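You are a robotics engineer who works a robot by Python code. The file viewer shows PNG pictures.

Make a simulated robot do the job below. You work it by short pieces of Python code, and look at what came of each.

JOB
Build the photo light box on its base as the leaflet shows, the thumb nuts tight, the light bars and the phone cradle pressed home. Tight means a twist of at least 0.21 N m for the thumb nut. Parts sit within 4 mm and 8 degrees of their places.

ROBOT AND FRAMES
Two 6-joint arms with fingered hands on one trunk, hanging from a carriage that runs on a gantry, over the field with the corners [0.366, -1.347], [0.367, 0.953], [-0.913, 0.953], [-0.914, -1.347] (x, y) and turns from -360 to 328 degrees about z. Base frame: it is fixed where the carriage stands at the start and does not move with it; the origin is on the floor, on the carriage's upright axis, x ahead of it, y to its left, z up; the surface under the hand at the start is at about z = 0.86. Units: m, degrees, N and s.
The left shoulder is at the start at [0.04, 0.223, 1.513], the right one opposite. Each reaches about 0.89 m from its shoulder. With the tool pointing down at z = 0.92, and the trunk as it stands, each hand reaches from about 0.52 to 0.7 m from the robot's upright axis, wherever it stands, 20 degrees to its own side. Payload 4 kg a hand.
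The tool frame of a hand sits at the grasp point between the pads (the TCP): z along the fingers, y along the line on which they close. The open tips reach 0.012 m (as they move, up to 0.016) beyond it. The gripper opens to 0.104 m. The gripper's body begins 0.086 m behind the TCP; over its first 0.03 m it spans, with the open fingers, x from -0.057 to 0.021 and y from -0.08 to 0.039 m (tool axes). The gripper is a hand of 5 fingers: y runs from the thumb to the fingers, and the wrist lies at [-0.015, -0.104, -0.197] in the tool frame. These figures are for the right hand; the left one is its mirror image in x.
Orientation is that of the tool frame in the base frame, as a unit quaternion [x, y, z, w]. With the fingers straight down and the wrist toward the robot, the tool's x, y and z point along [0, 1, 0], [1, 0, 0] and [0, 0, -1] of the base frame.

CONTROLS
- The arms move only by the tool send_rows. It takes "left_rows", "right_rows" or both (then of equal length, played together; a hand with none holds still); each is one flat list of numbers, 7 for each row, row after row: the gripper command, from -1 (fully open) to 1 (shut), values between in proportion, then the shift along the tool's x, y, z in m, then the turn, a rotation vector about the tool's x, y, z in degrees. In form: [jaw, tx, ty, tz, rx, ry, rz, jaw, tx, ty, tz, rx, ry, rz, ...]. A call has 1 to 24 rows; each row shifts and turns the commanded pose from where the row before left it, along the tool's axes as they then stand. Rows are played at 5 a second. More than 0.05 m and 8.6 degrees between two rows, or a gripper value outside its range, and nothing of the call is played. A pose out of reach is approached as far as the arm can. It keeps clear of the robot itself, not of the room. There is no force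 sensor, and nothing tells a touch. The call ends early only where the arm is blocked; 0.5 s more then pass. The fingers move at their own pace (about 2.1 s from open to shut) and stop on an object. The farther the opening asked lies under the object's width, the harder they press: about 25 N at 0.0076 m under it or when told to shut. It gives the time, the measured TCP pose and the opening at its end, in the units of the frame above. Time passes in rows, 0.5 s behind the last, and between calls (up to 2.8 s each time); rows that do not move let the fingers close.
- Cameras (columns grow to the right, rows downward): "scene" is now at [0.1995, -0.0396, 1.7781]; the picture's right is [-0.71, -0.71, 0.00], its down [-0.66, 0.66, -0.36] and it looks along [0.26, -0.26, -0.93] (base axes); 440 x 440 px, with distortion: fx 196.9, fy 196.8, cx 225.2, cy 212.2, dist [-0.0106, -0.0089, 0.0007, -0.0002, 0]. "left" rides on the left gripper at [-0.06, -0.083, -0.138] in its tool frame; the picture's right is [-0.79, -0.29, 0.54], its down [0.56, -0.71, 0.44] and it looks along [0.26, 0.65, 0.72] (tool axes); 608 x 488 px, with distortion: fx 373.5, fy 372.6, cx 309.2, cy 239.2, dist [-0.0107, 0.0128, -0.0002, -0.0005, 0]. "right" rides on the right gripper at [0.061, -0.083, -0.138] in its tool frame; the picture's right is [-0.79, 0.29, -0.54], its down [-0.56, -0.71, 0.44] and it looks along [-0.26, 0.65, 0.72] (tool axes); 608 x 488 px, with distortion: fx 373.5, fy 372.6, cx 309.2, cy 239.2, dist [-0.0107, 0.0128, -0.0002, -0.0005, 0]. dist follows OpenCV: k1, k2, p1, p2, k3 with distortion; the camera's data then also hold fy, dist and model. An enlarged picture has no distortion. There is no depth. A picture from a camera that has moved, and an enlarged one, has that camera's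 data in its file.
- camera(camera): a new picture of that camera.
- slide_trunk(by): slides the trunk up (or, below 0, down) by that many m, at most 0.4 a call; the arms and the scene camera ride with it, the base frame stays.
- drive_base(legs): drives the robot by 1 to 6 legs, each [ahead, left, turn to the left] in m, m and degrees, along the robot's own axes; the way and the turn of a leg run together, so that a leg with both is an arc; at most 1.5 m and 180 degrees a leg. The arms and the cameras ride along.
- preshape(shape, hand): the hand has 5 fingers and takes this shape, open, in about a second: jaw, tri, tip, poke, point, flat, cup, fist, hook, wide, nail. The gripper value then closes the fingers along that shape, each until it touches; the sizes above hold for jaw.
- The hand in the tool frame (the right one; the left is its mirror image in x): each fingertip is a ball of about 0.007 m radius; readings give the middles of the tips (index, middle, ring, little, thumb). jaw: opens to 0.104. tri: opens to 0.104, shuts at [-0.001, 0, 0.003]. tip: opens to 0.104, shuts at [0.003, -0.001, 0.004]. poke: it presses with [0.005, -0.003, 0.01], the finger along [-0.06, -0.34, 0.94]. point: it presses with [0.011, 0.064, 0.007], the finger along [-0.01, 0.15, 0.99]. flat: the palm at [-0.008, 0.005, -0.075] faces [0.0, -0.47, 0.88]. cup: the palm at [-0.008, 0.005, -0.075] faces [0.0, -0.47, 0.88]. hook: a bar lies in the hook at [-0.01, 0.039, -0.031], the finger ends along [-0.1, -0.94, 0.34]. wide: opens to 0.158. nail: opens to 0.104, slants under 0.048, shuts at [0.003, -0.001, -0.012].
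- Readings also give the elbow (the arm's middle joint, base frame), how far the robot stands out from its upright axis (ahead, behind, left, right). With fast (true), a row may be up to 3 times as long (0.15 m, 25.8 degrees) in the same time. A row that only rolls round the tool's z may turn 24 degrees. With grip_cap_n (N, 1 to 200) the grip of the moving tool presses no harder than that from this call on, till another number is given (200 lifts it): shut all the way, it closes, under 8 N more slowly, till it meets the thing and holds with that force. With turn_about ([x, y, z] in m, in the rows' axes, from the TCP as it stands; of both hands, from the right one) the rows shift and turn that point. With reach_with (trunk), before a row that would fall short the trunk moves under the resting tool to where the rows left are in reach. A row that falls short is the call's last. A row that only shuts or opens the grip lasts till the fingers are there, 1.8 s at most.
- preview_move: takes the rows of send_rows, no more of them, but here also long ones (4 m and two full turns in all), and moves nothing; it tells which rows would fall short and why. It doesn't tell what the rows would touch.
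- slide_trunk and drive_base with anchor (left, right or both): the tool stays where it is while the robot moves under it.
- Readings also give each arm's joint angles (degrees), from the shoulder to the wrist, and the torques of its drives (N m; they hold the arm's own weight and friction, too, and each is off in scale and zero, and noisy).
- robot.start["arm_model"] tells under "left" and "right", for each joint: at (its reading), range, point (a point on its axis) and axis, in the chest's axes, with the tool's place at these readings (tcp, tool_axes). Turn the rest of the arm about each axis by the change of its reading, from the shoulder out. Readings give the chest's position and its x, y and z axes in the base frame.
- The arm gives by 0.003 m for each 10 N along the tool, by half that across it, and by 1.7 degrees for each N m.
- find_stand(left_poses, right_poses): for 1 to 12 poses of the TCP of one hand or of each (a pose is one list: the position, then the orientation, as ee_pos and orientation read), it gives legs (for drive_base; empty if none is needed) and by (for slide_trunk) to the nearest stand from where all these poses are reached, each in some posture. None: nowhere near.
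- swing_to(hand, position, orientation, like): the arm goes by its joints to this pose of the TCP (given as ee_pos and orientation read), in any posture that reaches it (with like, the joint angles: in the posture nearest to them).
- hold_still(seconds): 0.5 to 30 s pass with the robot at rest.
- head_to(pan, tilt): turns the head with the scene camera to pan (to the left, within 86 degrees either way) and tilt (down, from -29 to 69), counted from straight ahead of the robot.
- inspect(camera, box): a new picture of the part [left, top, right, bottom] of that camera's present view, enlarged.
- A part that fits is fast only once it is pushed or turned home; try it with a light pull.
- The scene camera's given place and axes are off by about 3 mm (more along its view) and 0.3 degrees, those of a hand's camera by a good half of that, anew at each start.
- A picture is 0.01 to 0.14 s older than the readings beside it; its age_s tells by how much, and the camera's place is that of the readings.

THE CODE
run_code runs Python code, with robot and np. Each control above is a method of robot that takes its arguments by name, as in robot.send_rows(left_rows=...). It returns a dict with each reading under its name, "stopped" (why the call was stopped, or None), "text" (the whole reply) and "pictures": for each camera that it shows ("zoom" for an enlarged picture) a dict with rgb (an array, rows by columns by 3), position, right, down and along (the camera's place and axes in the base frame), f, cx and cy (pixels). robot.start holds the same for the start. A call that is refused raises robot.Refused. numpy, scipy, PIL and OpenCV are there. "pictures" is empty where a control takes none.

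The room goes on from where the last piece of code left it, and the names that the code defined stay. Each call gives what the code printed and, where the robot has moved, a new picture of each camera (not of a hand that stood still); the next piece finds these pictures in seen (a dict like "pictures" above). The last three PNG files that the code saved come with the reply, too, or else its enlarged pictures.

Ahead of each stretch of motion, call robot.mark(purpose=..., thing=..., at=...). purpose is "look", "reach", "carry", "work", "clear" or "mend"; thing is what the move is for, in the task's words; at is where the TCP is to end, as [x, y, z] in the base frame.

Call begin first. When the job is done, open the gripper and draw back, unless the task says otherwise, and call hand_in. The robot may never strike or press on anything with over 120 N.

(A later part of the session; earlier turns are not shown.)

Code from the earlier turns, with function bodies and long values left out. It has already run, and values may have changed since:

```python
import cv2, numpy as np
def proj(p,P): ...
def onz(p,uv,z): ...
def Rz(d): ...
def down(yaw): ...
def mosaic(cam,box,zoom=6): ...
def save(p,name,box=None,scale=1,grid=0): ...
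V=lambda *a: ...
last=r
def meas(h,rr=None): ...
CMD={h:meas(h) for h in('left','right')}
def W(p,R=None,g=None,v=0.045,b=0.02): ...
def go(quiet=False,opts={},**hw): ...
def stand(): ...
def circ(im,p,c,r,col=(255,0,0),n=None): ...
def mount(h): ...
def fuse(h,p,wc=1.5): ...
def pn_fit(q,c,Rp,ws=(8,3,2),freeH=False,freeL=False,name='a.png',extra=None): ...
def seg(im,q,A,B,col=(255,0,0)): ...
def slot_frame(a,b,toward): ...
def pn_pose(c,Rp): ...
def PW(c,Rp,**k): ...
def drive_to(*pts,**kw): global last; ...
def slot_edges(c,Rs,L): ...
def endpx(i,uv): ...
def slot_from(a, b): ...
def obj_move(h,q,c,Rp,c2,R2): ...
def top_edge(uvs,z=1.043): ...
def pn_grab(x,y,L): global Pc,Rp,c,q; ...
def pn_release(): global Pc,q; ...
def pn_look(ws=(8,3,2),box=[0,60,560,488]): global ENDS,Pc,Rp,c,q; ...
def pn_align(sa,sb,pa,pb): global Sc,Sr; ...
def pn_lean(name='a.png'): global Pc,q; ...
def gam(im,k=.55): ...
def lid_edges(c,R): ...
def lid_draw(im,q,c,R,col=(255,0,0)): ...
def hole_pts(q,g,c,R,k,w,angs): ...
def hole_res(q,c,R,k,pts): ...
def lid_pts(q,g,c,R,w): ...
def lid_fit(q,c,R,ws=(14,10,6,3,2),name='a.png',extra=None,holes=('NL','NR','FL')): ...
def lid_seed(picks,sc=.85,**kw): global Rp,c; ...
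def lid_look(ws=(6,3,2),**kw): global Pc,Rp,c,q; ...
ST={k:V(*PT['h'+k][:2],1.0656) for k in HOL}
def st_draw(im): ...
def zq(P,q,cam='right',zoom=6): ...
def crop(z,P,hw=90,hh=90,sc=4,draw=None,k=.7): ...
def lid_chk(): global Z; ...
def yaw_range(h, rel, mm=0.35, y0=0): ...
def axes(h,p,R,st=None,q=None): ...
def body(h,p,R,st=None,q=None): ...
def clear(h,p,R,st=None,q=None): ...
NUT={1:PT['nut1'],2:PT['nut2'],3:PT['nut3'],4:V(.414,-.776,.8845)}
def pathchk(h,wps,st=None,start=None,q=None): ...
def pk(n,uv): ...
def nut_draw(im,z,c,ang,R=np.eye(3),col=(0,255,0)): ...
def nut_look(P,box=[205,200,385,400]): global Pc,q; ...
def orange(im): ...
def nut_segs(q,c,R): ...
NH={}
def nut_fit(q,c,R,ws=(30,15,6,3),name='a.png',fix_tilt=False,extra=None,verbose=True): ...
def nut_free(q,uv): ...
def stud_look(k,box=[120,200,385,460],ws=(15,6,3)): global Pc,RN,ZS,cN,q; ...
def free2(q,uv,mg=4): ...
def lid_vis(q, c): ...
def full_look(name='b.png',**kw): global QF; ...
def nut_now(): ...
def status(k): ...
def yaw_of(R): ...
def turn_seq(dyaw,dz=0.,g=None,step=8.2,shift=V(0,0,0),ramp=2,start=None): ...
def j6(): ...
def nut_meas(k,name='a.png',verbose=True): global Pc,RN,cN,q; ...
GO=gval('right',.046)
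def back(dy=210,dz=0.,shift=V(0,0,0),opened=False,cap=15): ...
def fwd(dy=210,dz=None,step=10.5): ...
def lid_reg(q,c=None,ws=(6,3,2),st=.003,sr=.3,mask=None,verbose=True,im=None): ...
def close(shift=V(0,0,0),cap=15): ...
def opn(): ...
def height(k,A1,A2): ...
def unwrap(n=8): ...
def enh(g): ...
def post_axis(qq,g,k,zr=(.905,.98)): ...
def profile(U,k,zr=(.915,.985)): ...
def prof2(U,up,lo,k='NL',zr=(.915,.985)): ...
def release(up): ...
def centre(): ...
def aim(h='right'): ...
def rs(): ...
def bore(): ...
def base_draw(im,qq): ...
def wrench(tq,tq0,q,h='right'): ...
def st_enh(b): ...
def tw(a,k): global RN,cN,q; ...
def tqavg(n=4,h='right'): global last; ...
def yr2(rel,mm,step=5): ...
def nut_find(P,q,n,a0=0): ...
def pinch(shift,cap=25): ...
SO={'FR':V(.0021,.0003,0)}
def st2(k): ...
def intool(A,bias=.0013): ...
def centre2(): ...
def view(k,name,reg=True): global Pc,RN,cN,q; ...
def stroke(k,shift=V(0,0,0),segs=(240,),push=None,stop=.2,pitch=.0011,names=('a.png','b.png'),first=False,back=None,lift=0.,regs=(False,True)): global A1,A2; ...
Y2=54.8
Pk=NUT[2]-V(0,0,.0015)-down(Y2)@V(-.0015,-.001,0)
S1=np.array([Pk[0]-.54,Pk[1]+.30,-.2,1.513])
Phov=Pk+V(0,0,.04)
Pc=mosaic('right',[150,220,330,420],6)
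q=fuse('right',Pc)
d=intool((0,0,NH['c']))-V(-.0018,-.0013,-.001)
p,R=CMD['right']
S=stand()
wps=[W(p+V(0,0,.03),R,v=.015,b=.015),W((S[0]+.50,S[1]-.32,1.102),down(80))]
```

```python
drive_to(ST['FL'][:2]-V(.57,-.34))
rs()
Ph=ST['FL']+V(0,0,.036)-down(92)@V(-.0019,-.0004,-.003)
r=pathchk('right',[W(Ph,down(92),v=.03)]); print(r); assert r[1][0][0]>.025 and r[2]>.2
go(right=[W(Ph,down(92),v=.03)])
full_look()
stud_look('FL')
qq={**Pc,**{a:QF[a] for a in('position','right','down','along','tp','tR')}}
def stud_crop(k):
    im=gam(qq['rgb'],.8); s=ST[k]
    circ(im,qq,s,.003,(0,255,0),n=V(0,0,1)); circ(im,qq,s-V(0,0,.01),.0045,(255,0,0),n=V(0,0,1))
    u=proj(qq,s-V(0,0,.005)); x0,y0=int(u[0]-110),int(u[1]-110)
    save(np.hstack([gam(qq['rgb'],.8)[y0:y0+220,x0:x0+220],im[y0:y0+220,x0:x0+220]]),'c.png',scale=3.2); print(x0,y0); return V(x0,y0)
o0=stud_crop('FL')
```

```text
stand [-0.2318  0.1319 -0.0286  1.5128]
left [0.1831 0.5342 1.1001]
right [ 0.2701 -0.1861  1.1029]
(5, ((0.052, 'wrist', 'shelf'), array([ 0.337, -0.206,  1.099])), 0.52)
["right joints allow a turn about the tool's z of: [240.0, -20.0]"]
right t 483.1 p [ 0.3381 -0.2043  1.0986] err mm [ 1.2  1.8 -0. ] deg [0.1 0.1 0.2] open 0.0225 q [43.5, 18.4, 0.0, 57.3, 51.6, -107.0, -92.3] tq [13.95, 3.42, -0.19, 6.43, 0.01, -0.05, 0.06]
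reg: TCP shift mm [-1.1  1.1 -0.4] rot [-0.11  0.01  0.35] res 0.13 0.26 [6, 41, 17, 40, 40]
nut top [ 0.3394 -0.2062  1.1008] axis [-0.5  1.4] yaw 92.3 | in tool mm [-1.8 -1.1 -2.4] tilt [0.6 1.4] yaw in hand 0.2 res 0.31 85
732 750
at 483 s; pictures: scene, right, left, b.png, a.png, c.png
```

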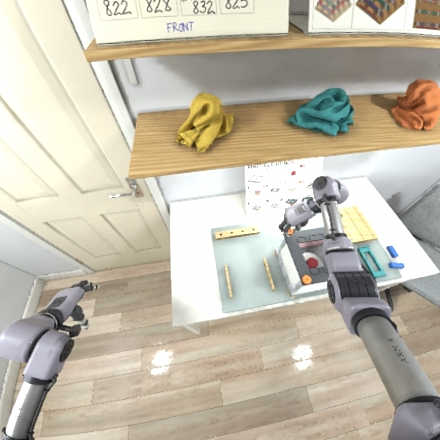

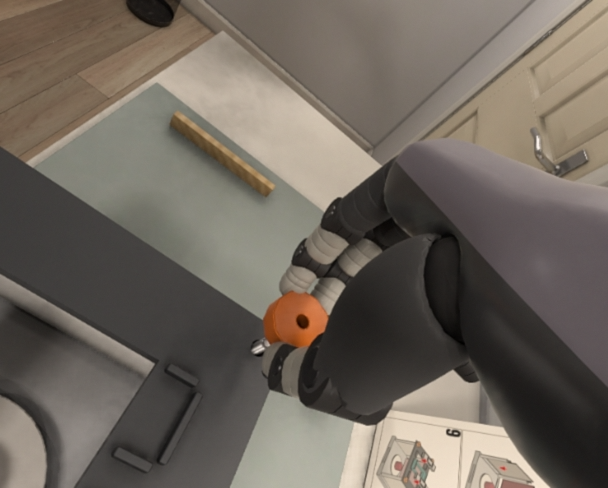

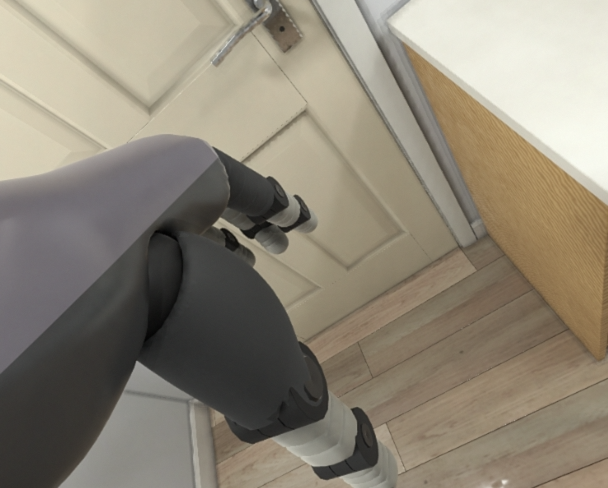

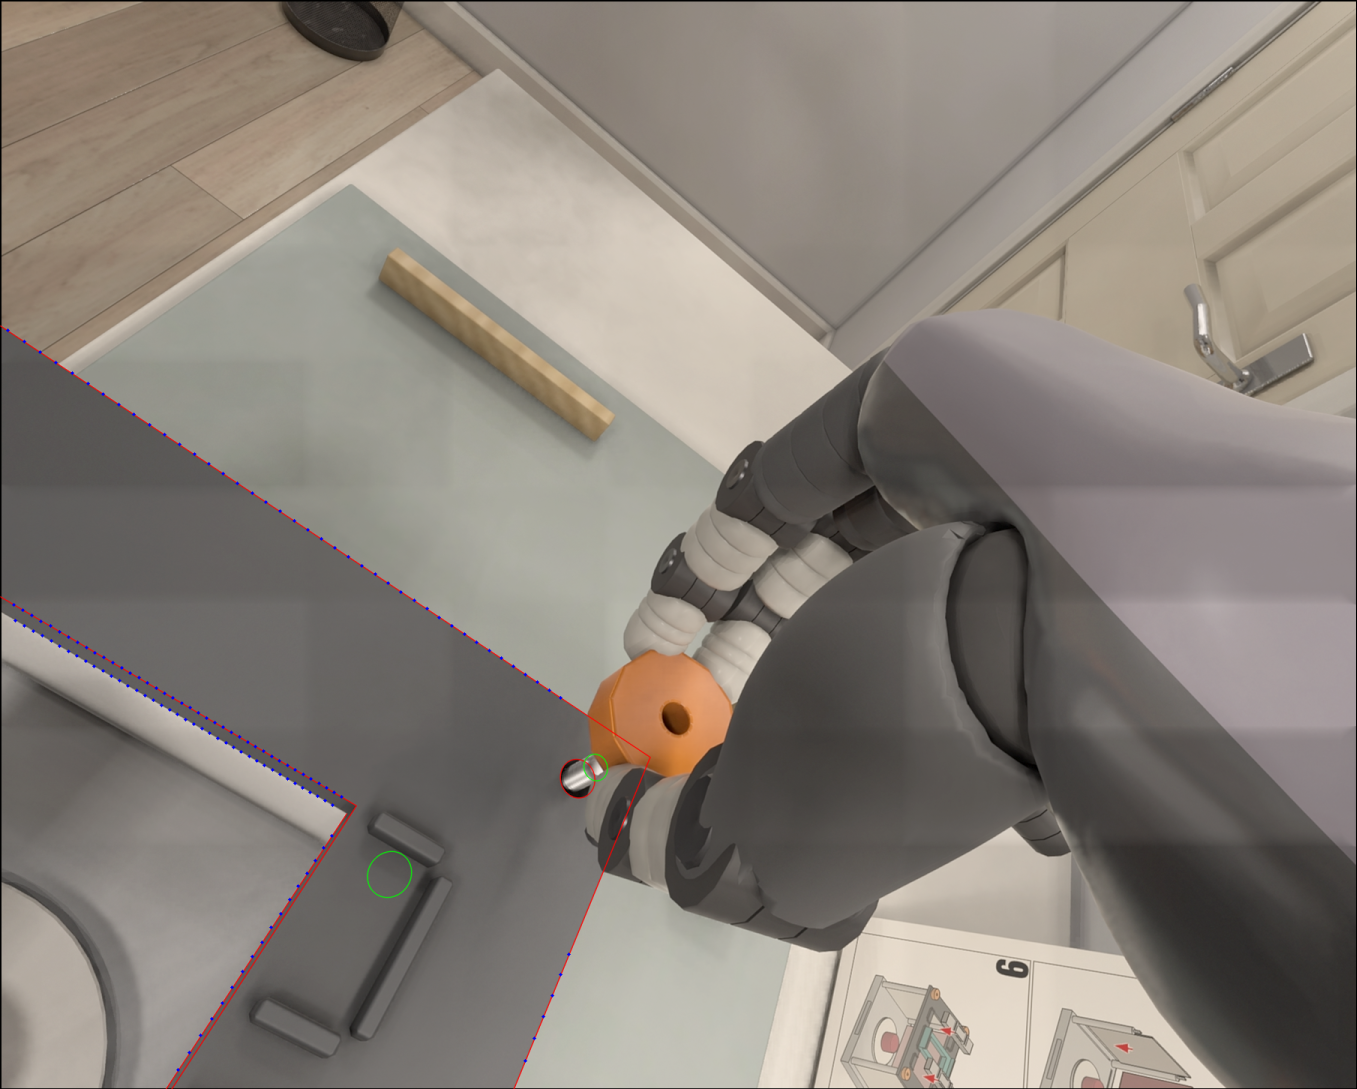

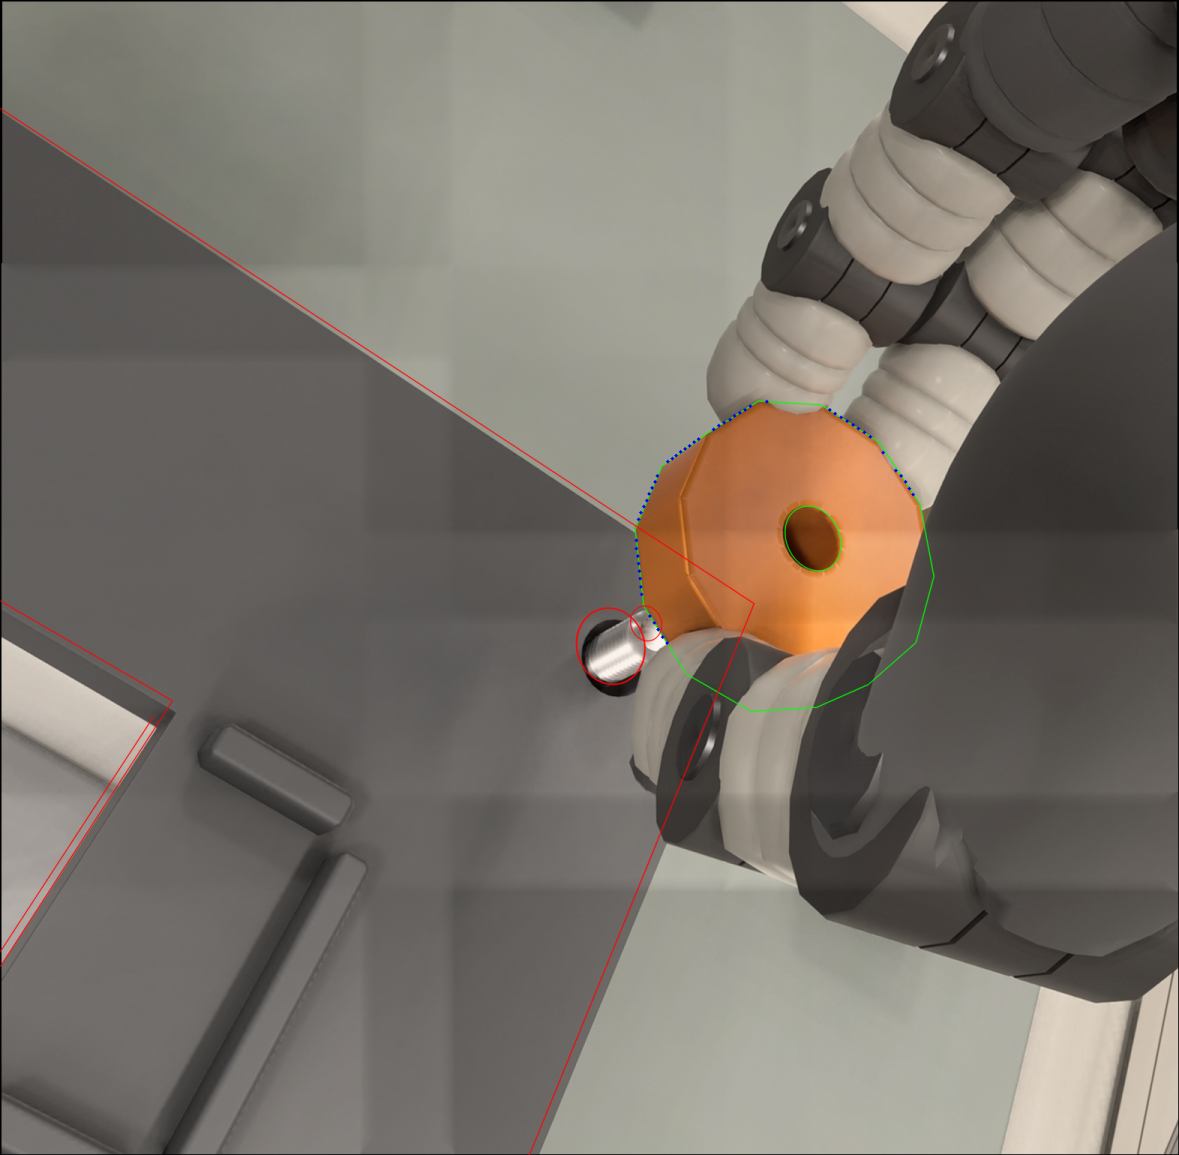

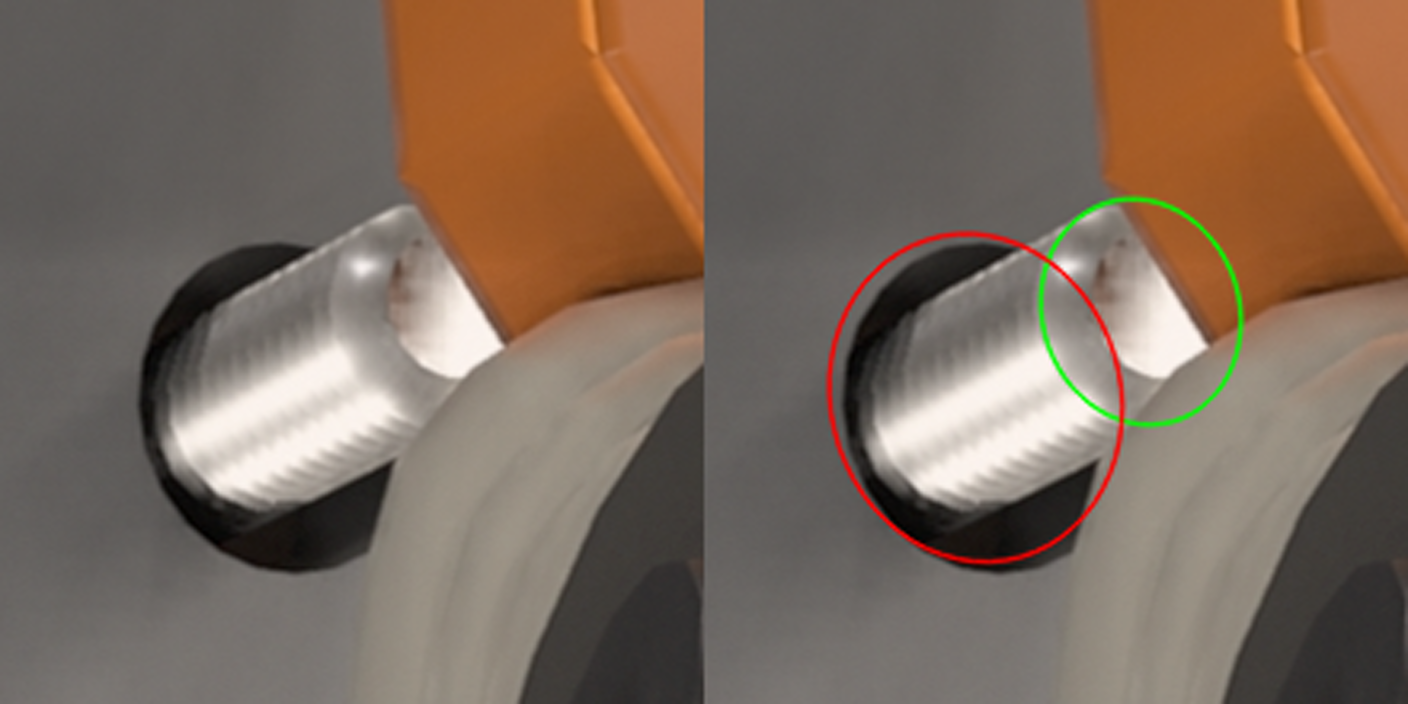

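```python
SO['FL']=onz(qq,o0+V(448,305)/3.2,1.0656)-ST['FL']; print(SO['FL'])
NCk=intool((0,0,NH['c']),.0011); print(NCk)
bot=QF['tp']+QF['tR']@(NCk-NH['R'][:,2]*.008); off=bot-ST['FL']-SO['FL']; print(off*1000)
tq0=np.array(last['right_joint torques'])
p,R=CMD['right']; dz=(1.0556+.0275)-(QF['tp']+QF['tR']@NCk)[2]
go(right=[W(p+V(-off[0],-off[1],dz),R,v=.008)])
o=st2('FL')
```

```text
[0.0003 0.0003 0.    ]
[-0.0023 -0.0005 -0.0013]
[-0.1011  1.6291 25.6827]
["right joints allow a turn about the tool's z of: [240.0, -20.0]"]
right t 484.2 p [ 0.337  -0.2083  1.0816] err mm [ 0.  -0.5 -0.8] deg [0.1 0.2 0.2] open 0.0225 q [44.1, 18.2, 0.0, 53.2, 50.5, -104.8, -95.1] tq [13.91, 3.5, -0.33, 6.6, -0.08, 0.02, 0.03]
reg: TCP shift mm [-1.1  1.   0.1] rot [-0.15  0.02  0.33] res 0.24 0.25 [5, 39, 18, 42, 42]
nut top off [-0.8 -1.3 27.7] N 0.3
nut top [ 0.3389 -0.2094  1.0845] axis [-0.2  1.4] yaw 92.6 | in tool mm [-1.8 -1.4 -2.7] tilt [0.2 1.4] yaw in hand 0.5 res 0.5 85
at 484 s; pictures: scene, right, a.png
```

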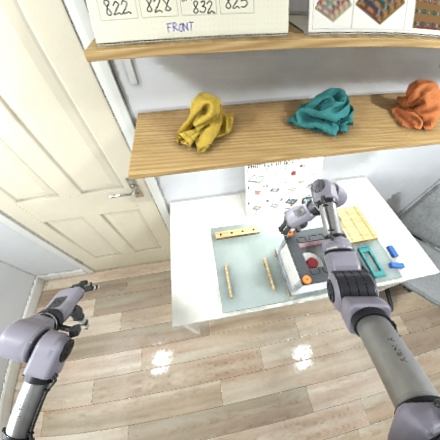

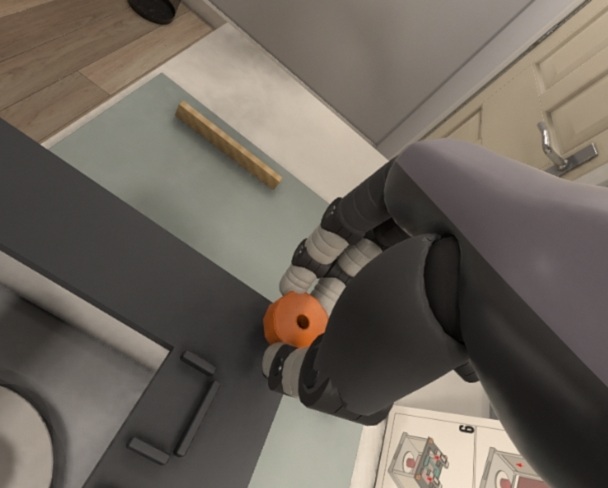

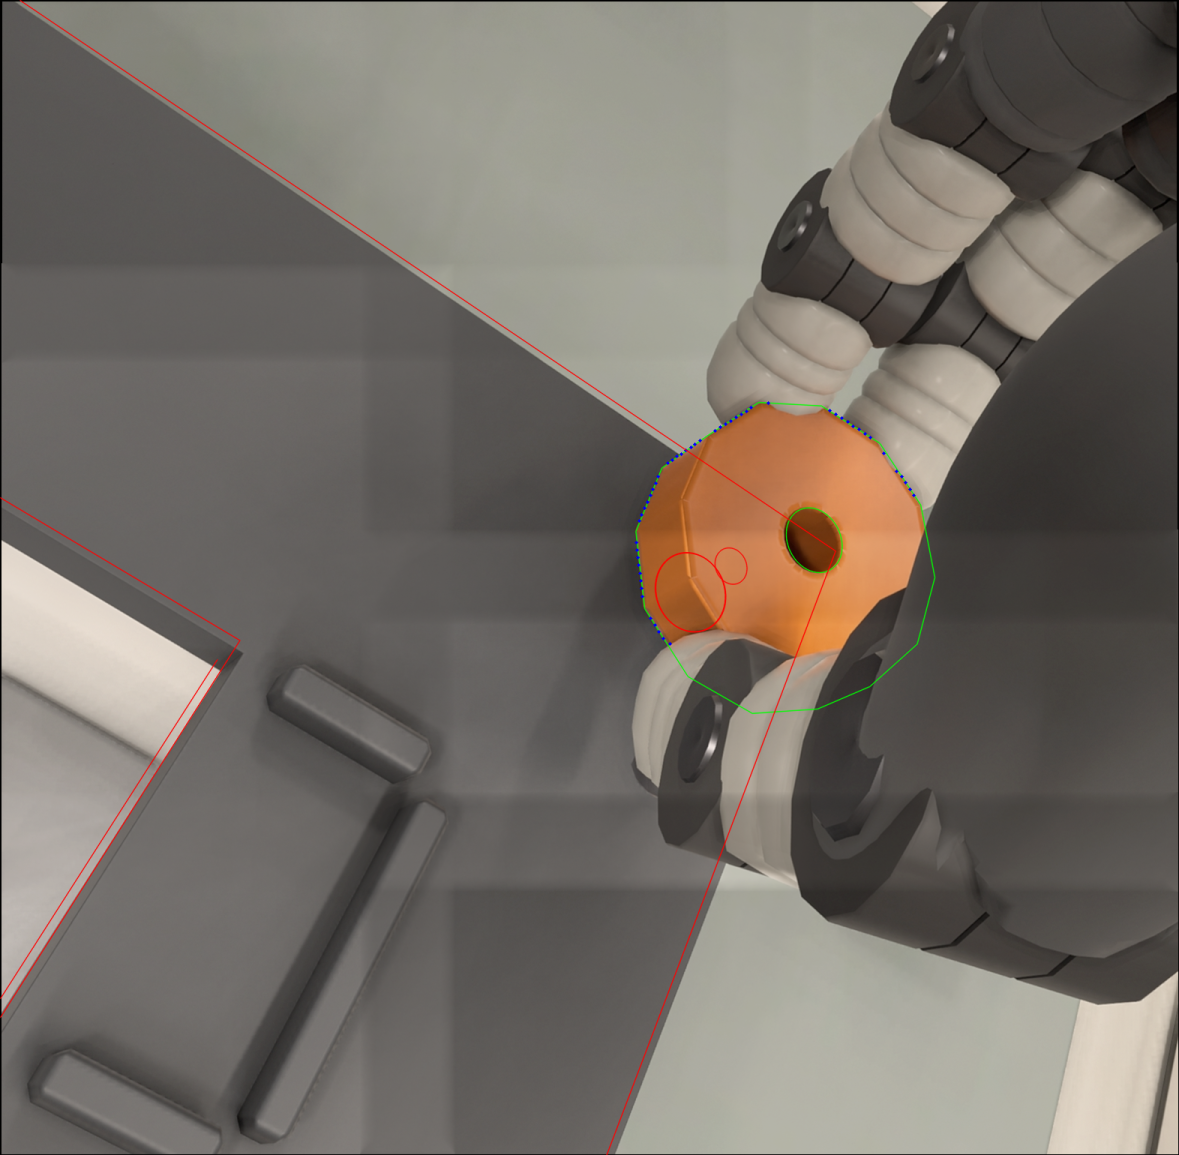

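```python
tq0=np.array(last['right_joint torques'])
p,R=CMD['right']
go(right=[W(p+V(.0007,.0012,-.002),R,v=.003,b=0),W(p+V(.0007,.0012,-.0088),R,v=.003)])
o=st2('FL')
```

```text
["right joints allow a turn about the tool's z of: [240.0, -20.0]"]
right t 485.1 p [ 0.3368 -0.207   1.0736] err mm [-0.9 -0.4 -0. ] deg [0.1 0.1 0.2] open 0.0224 q [44.2, 17.8, 0.0, 51.6, 49.9, -103.7, -96.2] tq [13.79, 3.24, -0.49, 6.06, 0.0, 0.13, -0.06]
reg: TCP shift mm [-0.7  1.1  0.7] rot [-0.2   0.06  0.33] res 0.21 0.27 [5, 38, 17, 40, 40]
nut top off [-0.1  0.5 19.8] N 0.7
nut top [ 0.339 -0.208  1.076] axis [0.2 0.8] yaw 91.6 | in tool mm [-1.6 -1.6 -2.6] tilt [-0.2  0.9] yaw in hand -0.5 res 0.44 85
at 485 s; pictures: scene, right, a.png
```

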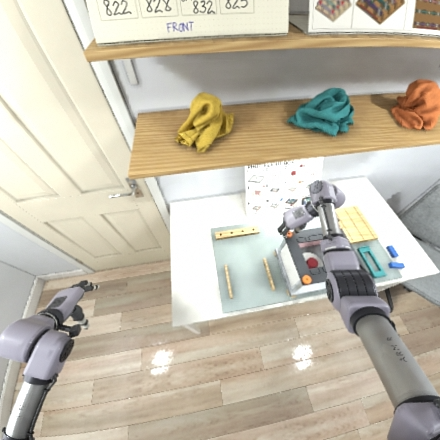

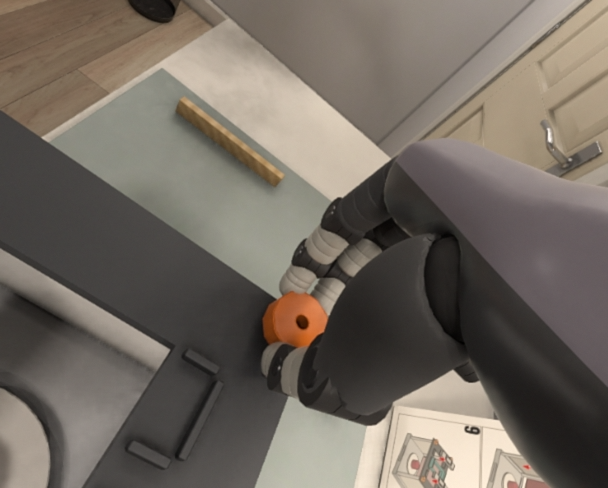

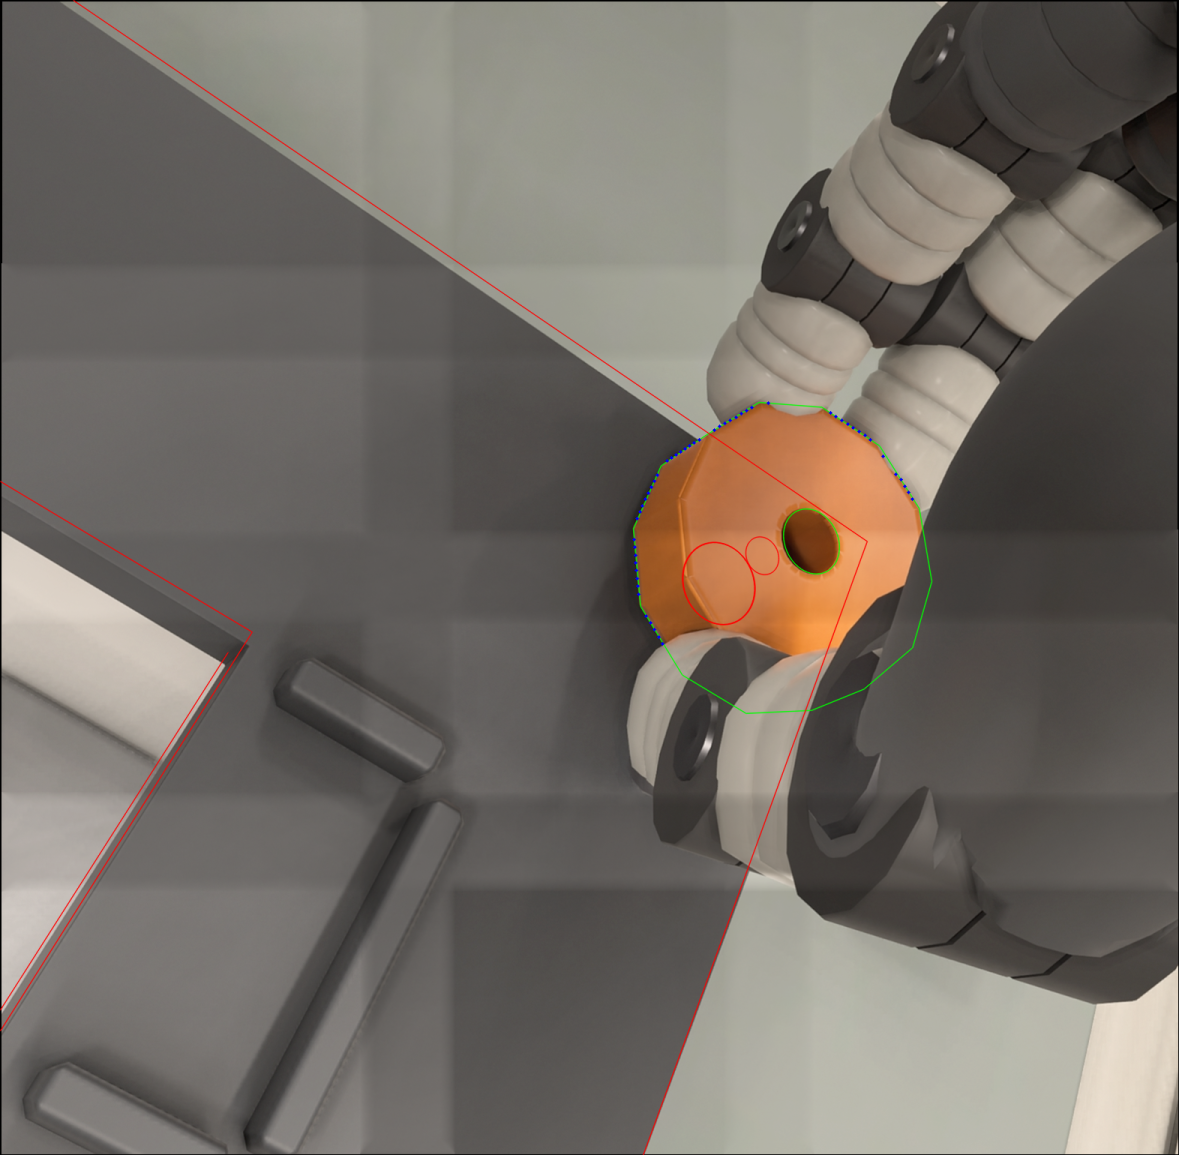

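```python
robot.mark(purpose='work',thing='thumb nut',at=[float(x) for x in ST['FL']+V(0,0,.004)])
BORE=[]
rs(); h=stroke('FL',segs=(230,),first=True,back=240,push=.006,regs=(True,True),names=(None,'b.png')); sh=centre2(); bore()
if h is not None and np.abs(sh).max()<.004:
    rs(); h=stroke('FL',shift=sh,regs=(True,True),names=(None,'b.png')); sh=centre2(); bore()
```

```text
turned 230 err z 6.5 tq [11.28, 0.7, -0.2, 4.1, -0.05, 0.2, 0.01]
  reg top: size 19.73 axis 20.89 off [-0.6 -0.1] TCPz 1.0732 in tool [-1.5 -2.2 -2.1] tilt [-0.9 -0.3] phase 0.5
  reg top: size 19.99 axis 19.07 off [ 3.6 -2. ] TCPz 1.0734 in tool [-0.9 -2.7 -2.2] tilt [-0.4 -0.2] phase 1.0
  hand should move by mm [array([-0.2, -0.1,  0.1]), array([-0.5, -0.3,  0.2])]
  turned 240 err z 3.6 tq [11.71, 1.09, -0.26, 3.72, -0.53, -0.27, 0.05]
  reg top: size 18.99 axis 20.21 off [-0.5 -0.8] TCPz 1.0728 in tool [-0.8 -1.9 -1.8] tilt [-0.7 -0.2] phase 0.1
  reg top: size 18.93 axis 18.23 off [ 5.2 -2.6] TCPz 1.0729 in tool [-1.5 -3.8 -1.7] tilt [-0.3 -0.7] phase -0.2
  hand should move by mm [array([ 0. , -0.8, -0.2]), array([ 0.4, -1.3, -0.3])]
at 509 s; pictures: scene, right, b.png, c.png
```

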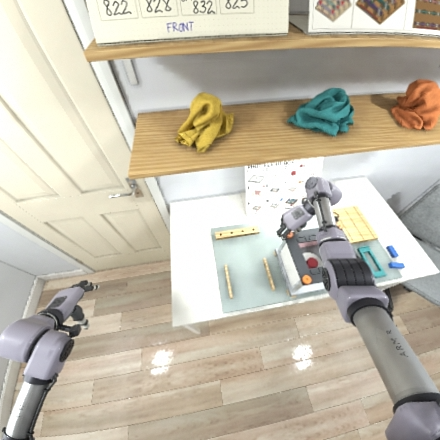

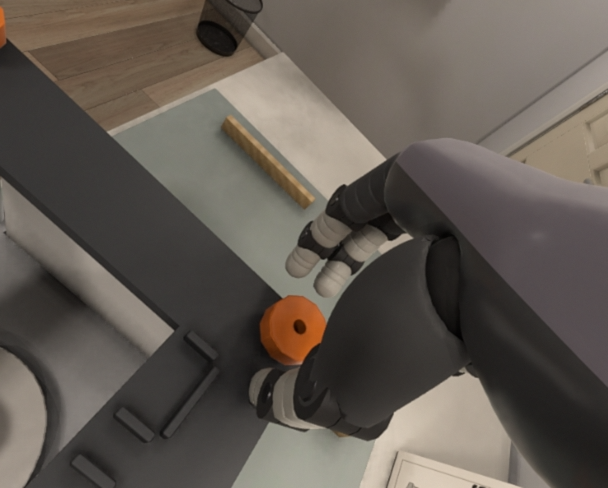

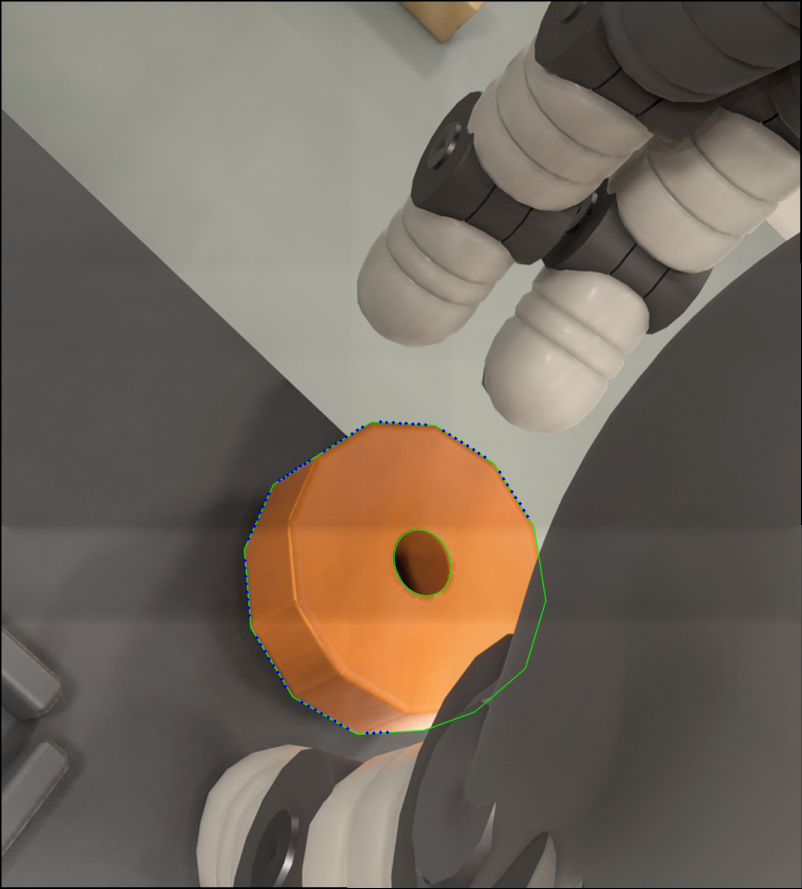

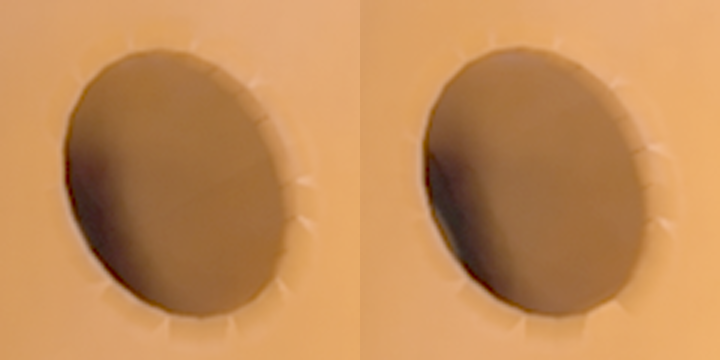

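```python
for i in range(3):
    rs(); h=stroke('FL',shift=sh,regs=(True,False),names=(None,'b.png'))
    if h is None: break
    sh=centre2(); bore()
    if np.abs(sh).max()>.003: break
```

```text
turned 240 err z 5.3 tq [11.88, 0.71, -0.24, 4.41, -0.23, -0.23, 0.0]
  reg top: size 18.30 axis 18.60 off [ 0.1 -0.4] TCPz 1.0727 in tool [-1.3 -3.2 -1.3] tilt [-0.5 -0.1] phase -1.0
  raw top: size 18.01 axis 14.78 off [ 0.6 -2.5] TCPz 1.0724 in tool [-3.1 -2.6 -1.2] tilt [-0.  -0.5] phase -0.9
  hand should move by mm [array([ 0.6,  0.4, -0.7]), array([ 1.7,  0.3, -0.8])]
  turned 240 err z 4.8 tq [11.98, 0.62, -0.46, 3.74, -0.22, -0.28, -0.01]
  reg top: size 17.61 axis 17.38 off [ 0.5 -0.3] TCPz 1.0718 in tool [-0.9 -3.1 -1.4] tilt [-0.5  0. ] phase -0.5
  raw top: size 17.31 axis 13.39 off [-0.5 -2.5] TCPz 1.0719 in tool [-1.9 -2.4 -1. ] tilt [ 0.2 -0.7] phase -0.4
  hand should move by mm [array([ 0.8,  0.1, -0.6]), array([ 0.4,  0.1, -1. ])]
  turned 240 err z 5.4 tq [11.85, 0.6, -0.49, 4.18, -0.28, -0.24, -0.14]
  reg top: size 17.11 axis 16.32 off [0.8 0.5] TCPz 1.0715 in tool [-1.7 -3.5 -1.2] tilt [-0.5  0. ] phase 1.4
  raw top: size 16.91 axis 13.95 off [ 1.1 -2.5] TCPz 1.0705 in tool [-2.7 -2.4 -2. ] tilt [-0.2  0.3] phase 1.2
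  hand should move by mm [array([ 0.6,  0.9, -0.8]), array([1.2, 0.3, 0. ])]
at 548 s; pictures: scene, b.png, c.png
```

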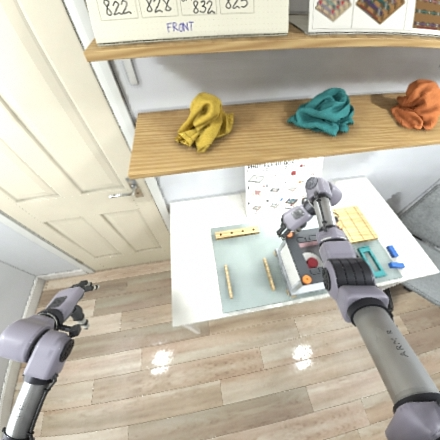

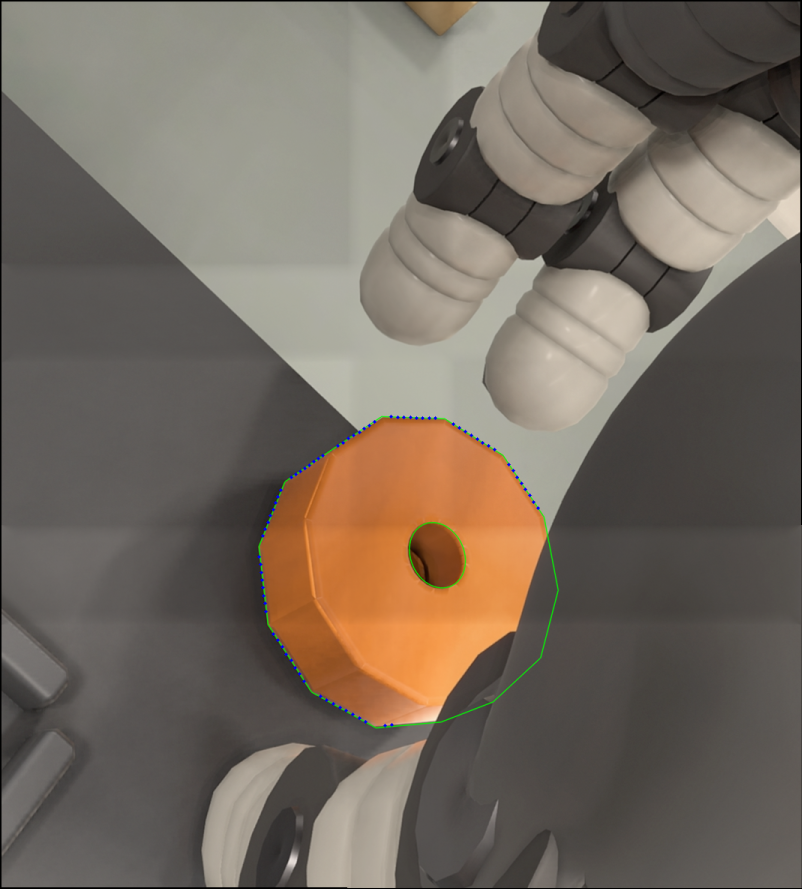

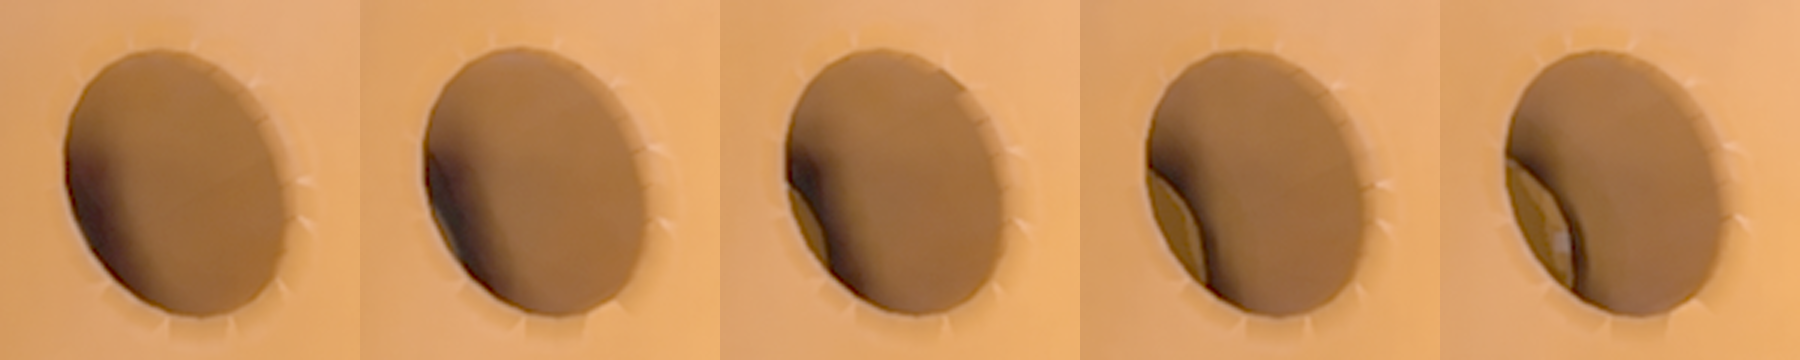

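```python
rs(); h=stroke('FL',shift=sh*V(1,1,0),regs=(True,False),names=(None,'b.png'),lift=.002,stop=.15)
if h is not None: sh=centre2(); bore()
```

```text
turned 240 err z 4.5 tq [12.35, 0.43, -0.21, 4.4, -0.31, 0.49, 0.1]
  reg top: size 16.48 axis 14.25 off [ 1.9 -0.2] TCPz 1.0728 in tool [-0.5 -3.3  0.8] tilt [-0.2  0.2] phase 0.2
  raw top: size 16.76 axis 14.14 off [ 1.5 -2.4] TCPz 1.0734 in tool [-2.7 -3.3  1.1] tilt [-0.3  0.1] phase -0.6
  hand should move by mm [array([ 1.3, -0.1, -2.8]), array([ 1.4, -0.6, -3.1])]
at 561 s; pictures: scene, b.png, c.png
```

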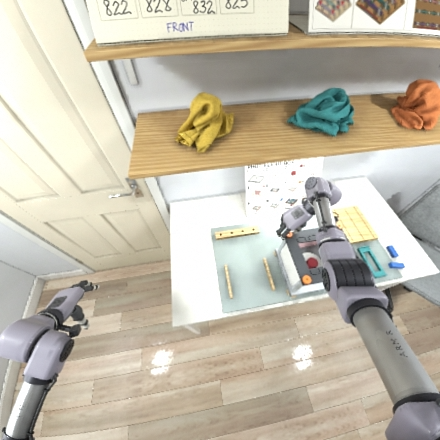

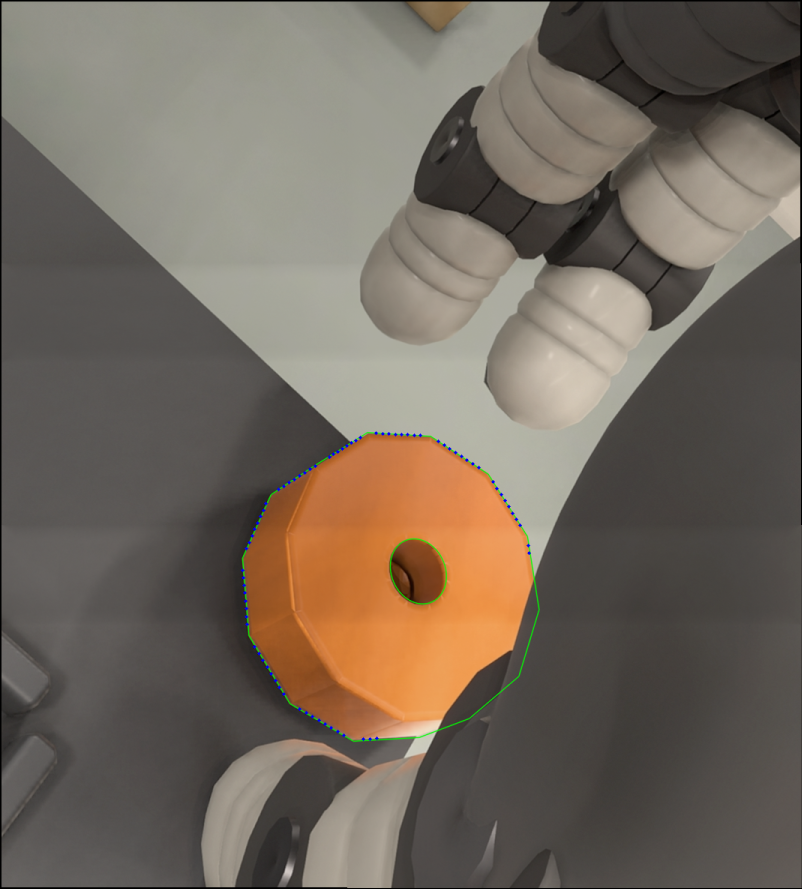

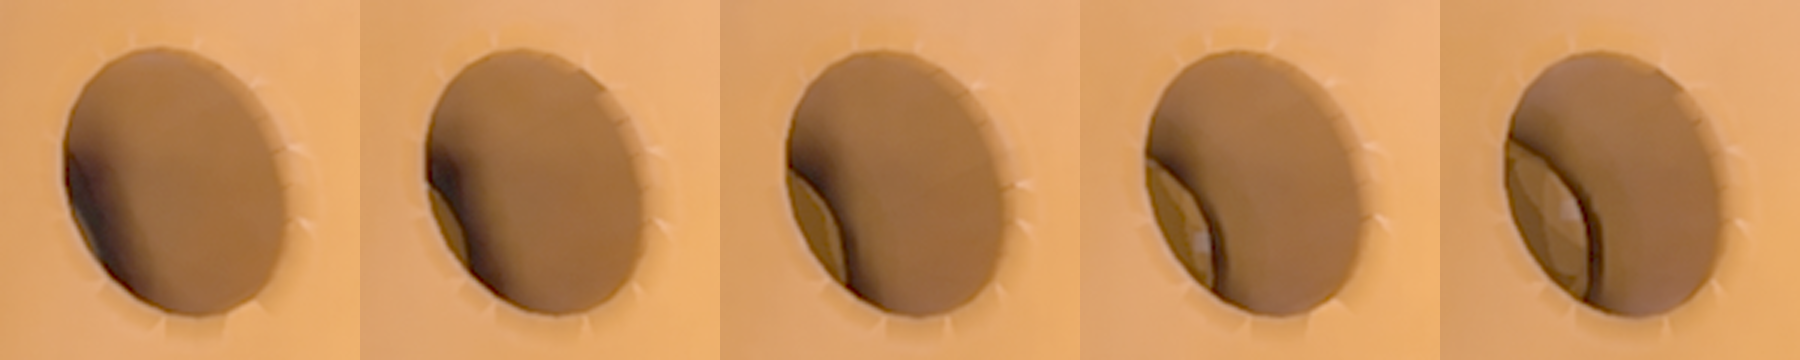

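```python
rs(); sh2=V(.0005,-.0003,-.002)
h=stroke('FL',shift=sh2,segs=(120,40,40,40),stop=.1,regs=(True,False),names=(None,'b.png'),lift=.002)
if h is not None: sh=centre2(); bore()
else: tw(0,'FL')
```

```text
turned 120 err z 5.1 tq [7.22, 3.17, -0.33, 3.18, -1.3, -0.14, 0.04]
  turned 160 err z 8.6 tq [4.55, -1.02, -0.63, 2.39, -0.27, -4.43, -0.41]
  turned 200 err z 6.8 tq [8.16, -4.25, -0.53, 3.33, 0.31, -4.71, -0.42]
  turned 240 err z 6.5 tq [10.76, -7.54, -0.57, 2.27, 2.58, -2.6, -0.73]
  reg top: size 16.72 axis 13.88 off [2.3 0.3] TCPz 1.0738 in tool [-6.7 -4.1  1.5] tilt [-0.2 -0.4] phase 6.1
  raw top: size 19.23 axis 14.26 off [ 7.1 -7.8] TCPz 1.0732 in tool [-6.4 -9.1 -1.7] tilt [-7.7  4. ] phase -10.6
  hand should move by mm [array([-2.3,  5.2, -3.5]), array([ 6.3, -5.5, -0.3])]
at 577 s; pictures: scene, b.png, c.png
```

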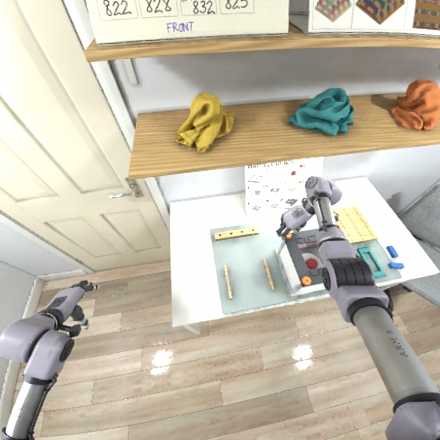

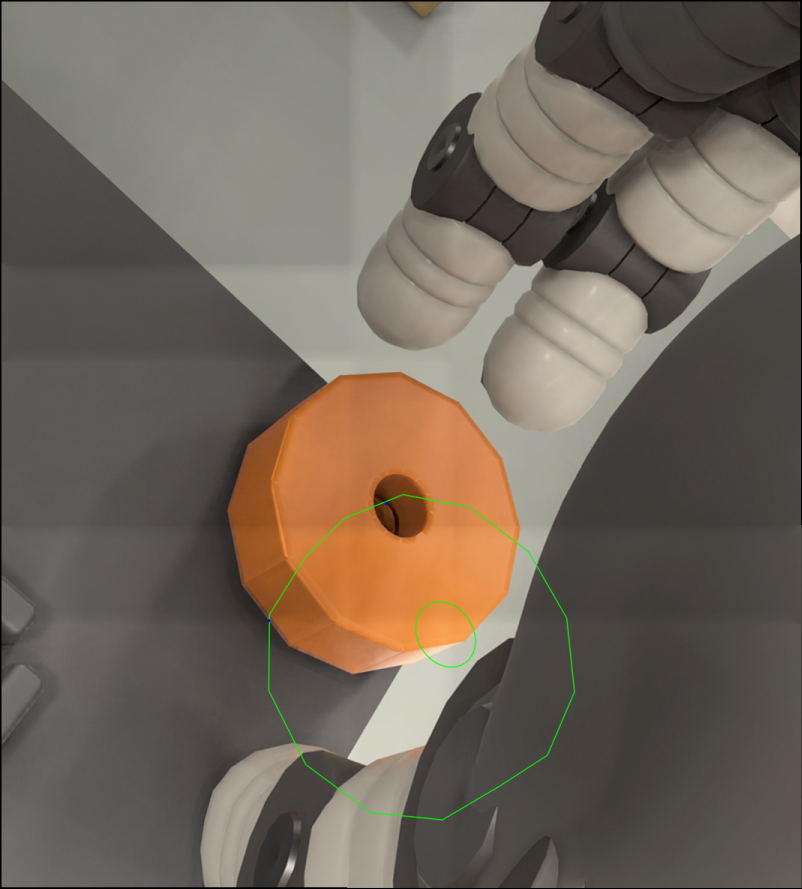

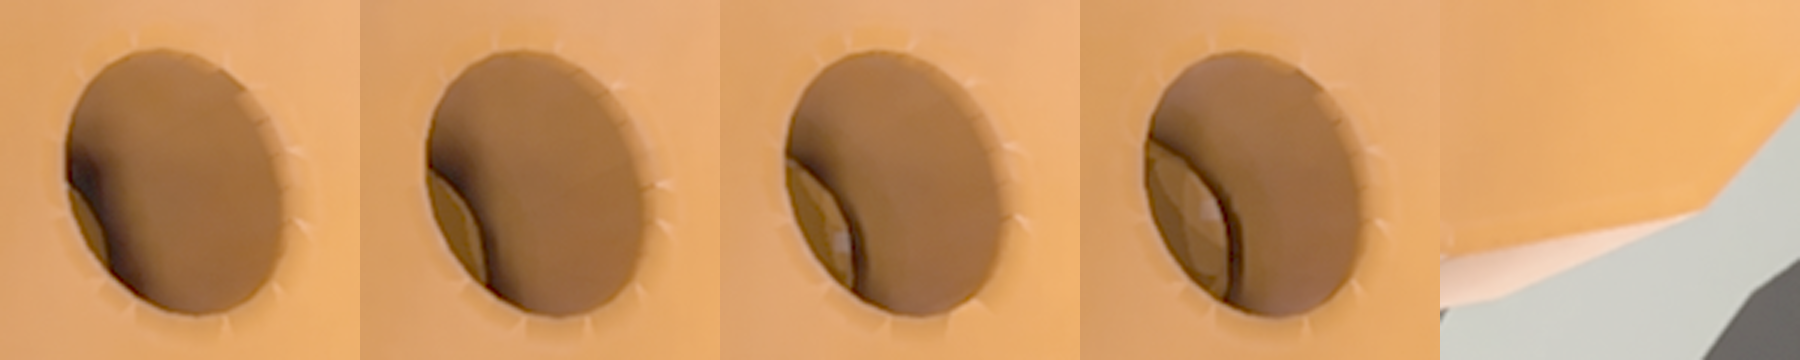

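```python
print(CMD['right'][0],aim(),meas('right')[0])
Pc=mosaic('right',[205,200,385,400],6); q=fuse('right',Pc)
c0=onz(q,V(402,505)/.75,1.0715); cN,RN=nut_fit(q,c0,Rz(102+0),ws=(25,12,6,3)); BORE.pop(); bore()
Ms=mosaic('scene',[260,200,400,310],6); save(gam(Ms['rgb'],1.2),'b.png',scale=1.3)
```

```text
[ 0.3379 -0.2065  1.0724] [ 0.3377 -0.2068  1.0731] [ 0.3383 -0.2078  1.0748]
nut top [ 0.3361 -0.2043  1.0711] axis [-0.2 -0.3] yaw 108.2 | in tool mm [1.2 2.6 2. ] tilt [ 0.2 -0.2] yaw in hand 6.3 res 0.26 133
at 577 s; pictures: scene, a.png, c.png, b.png
```

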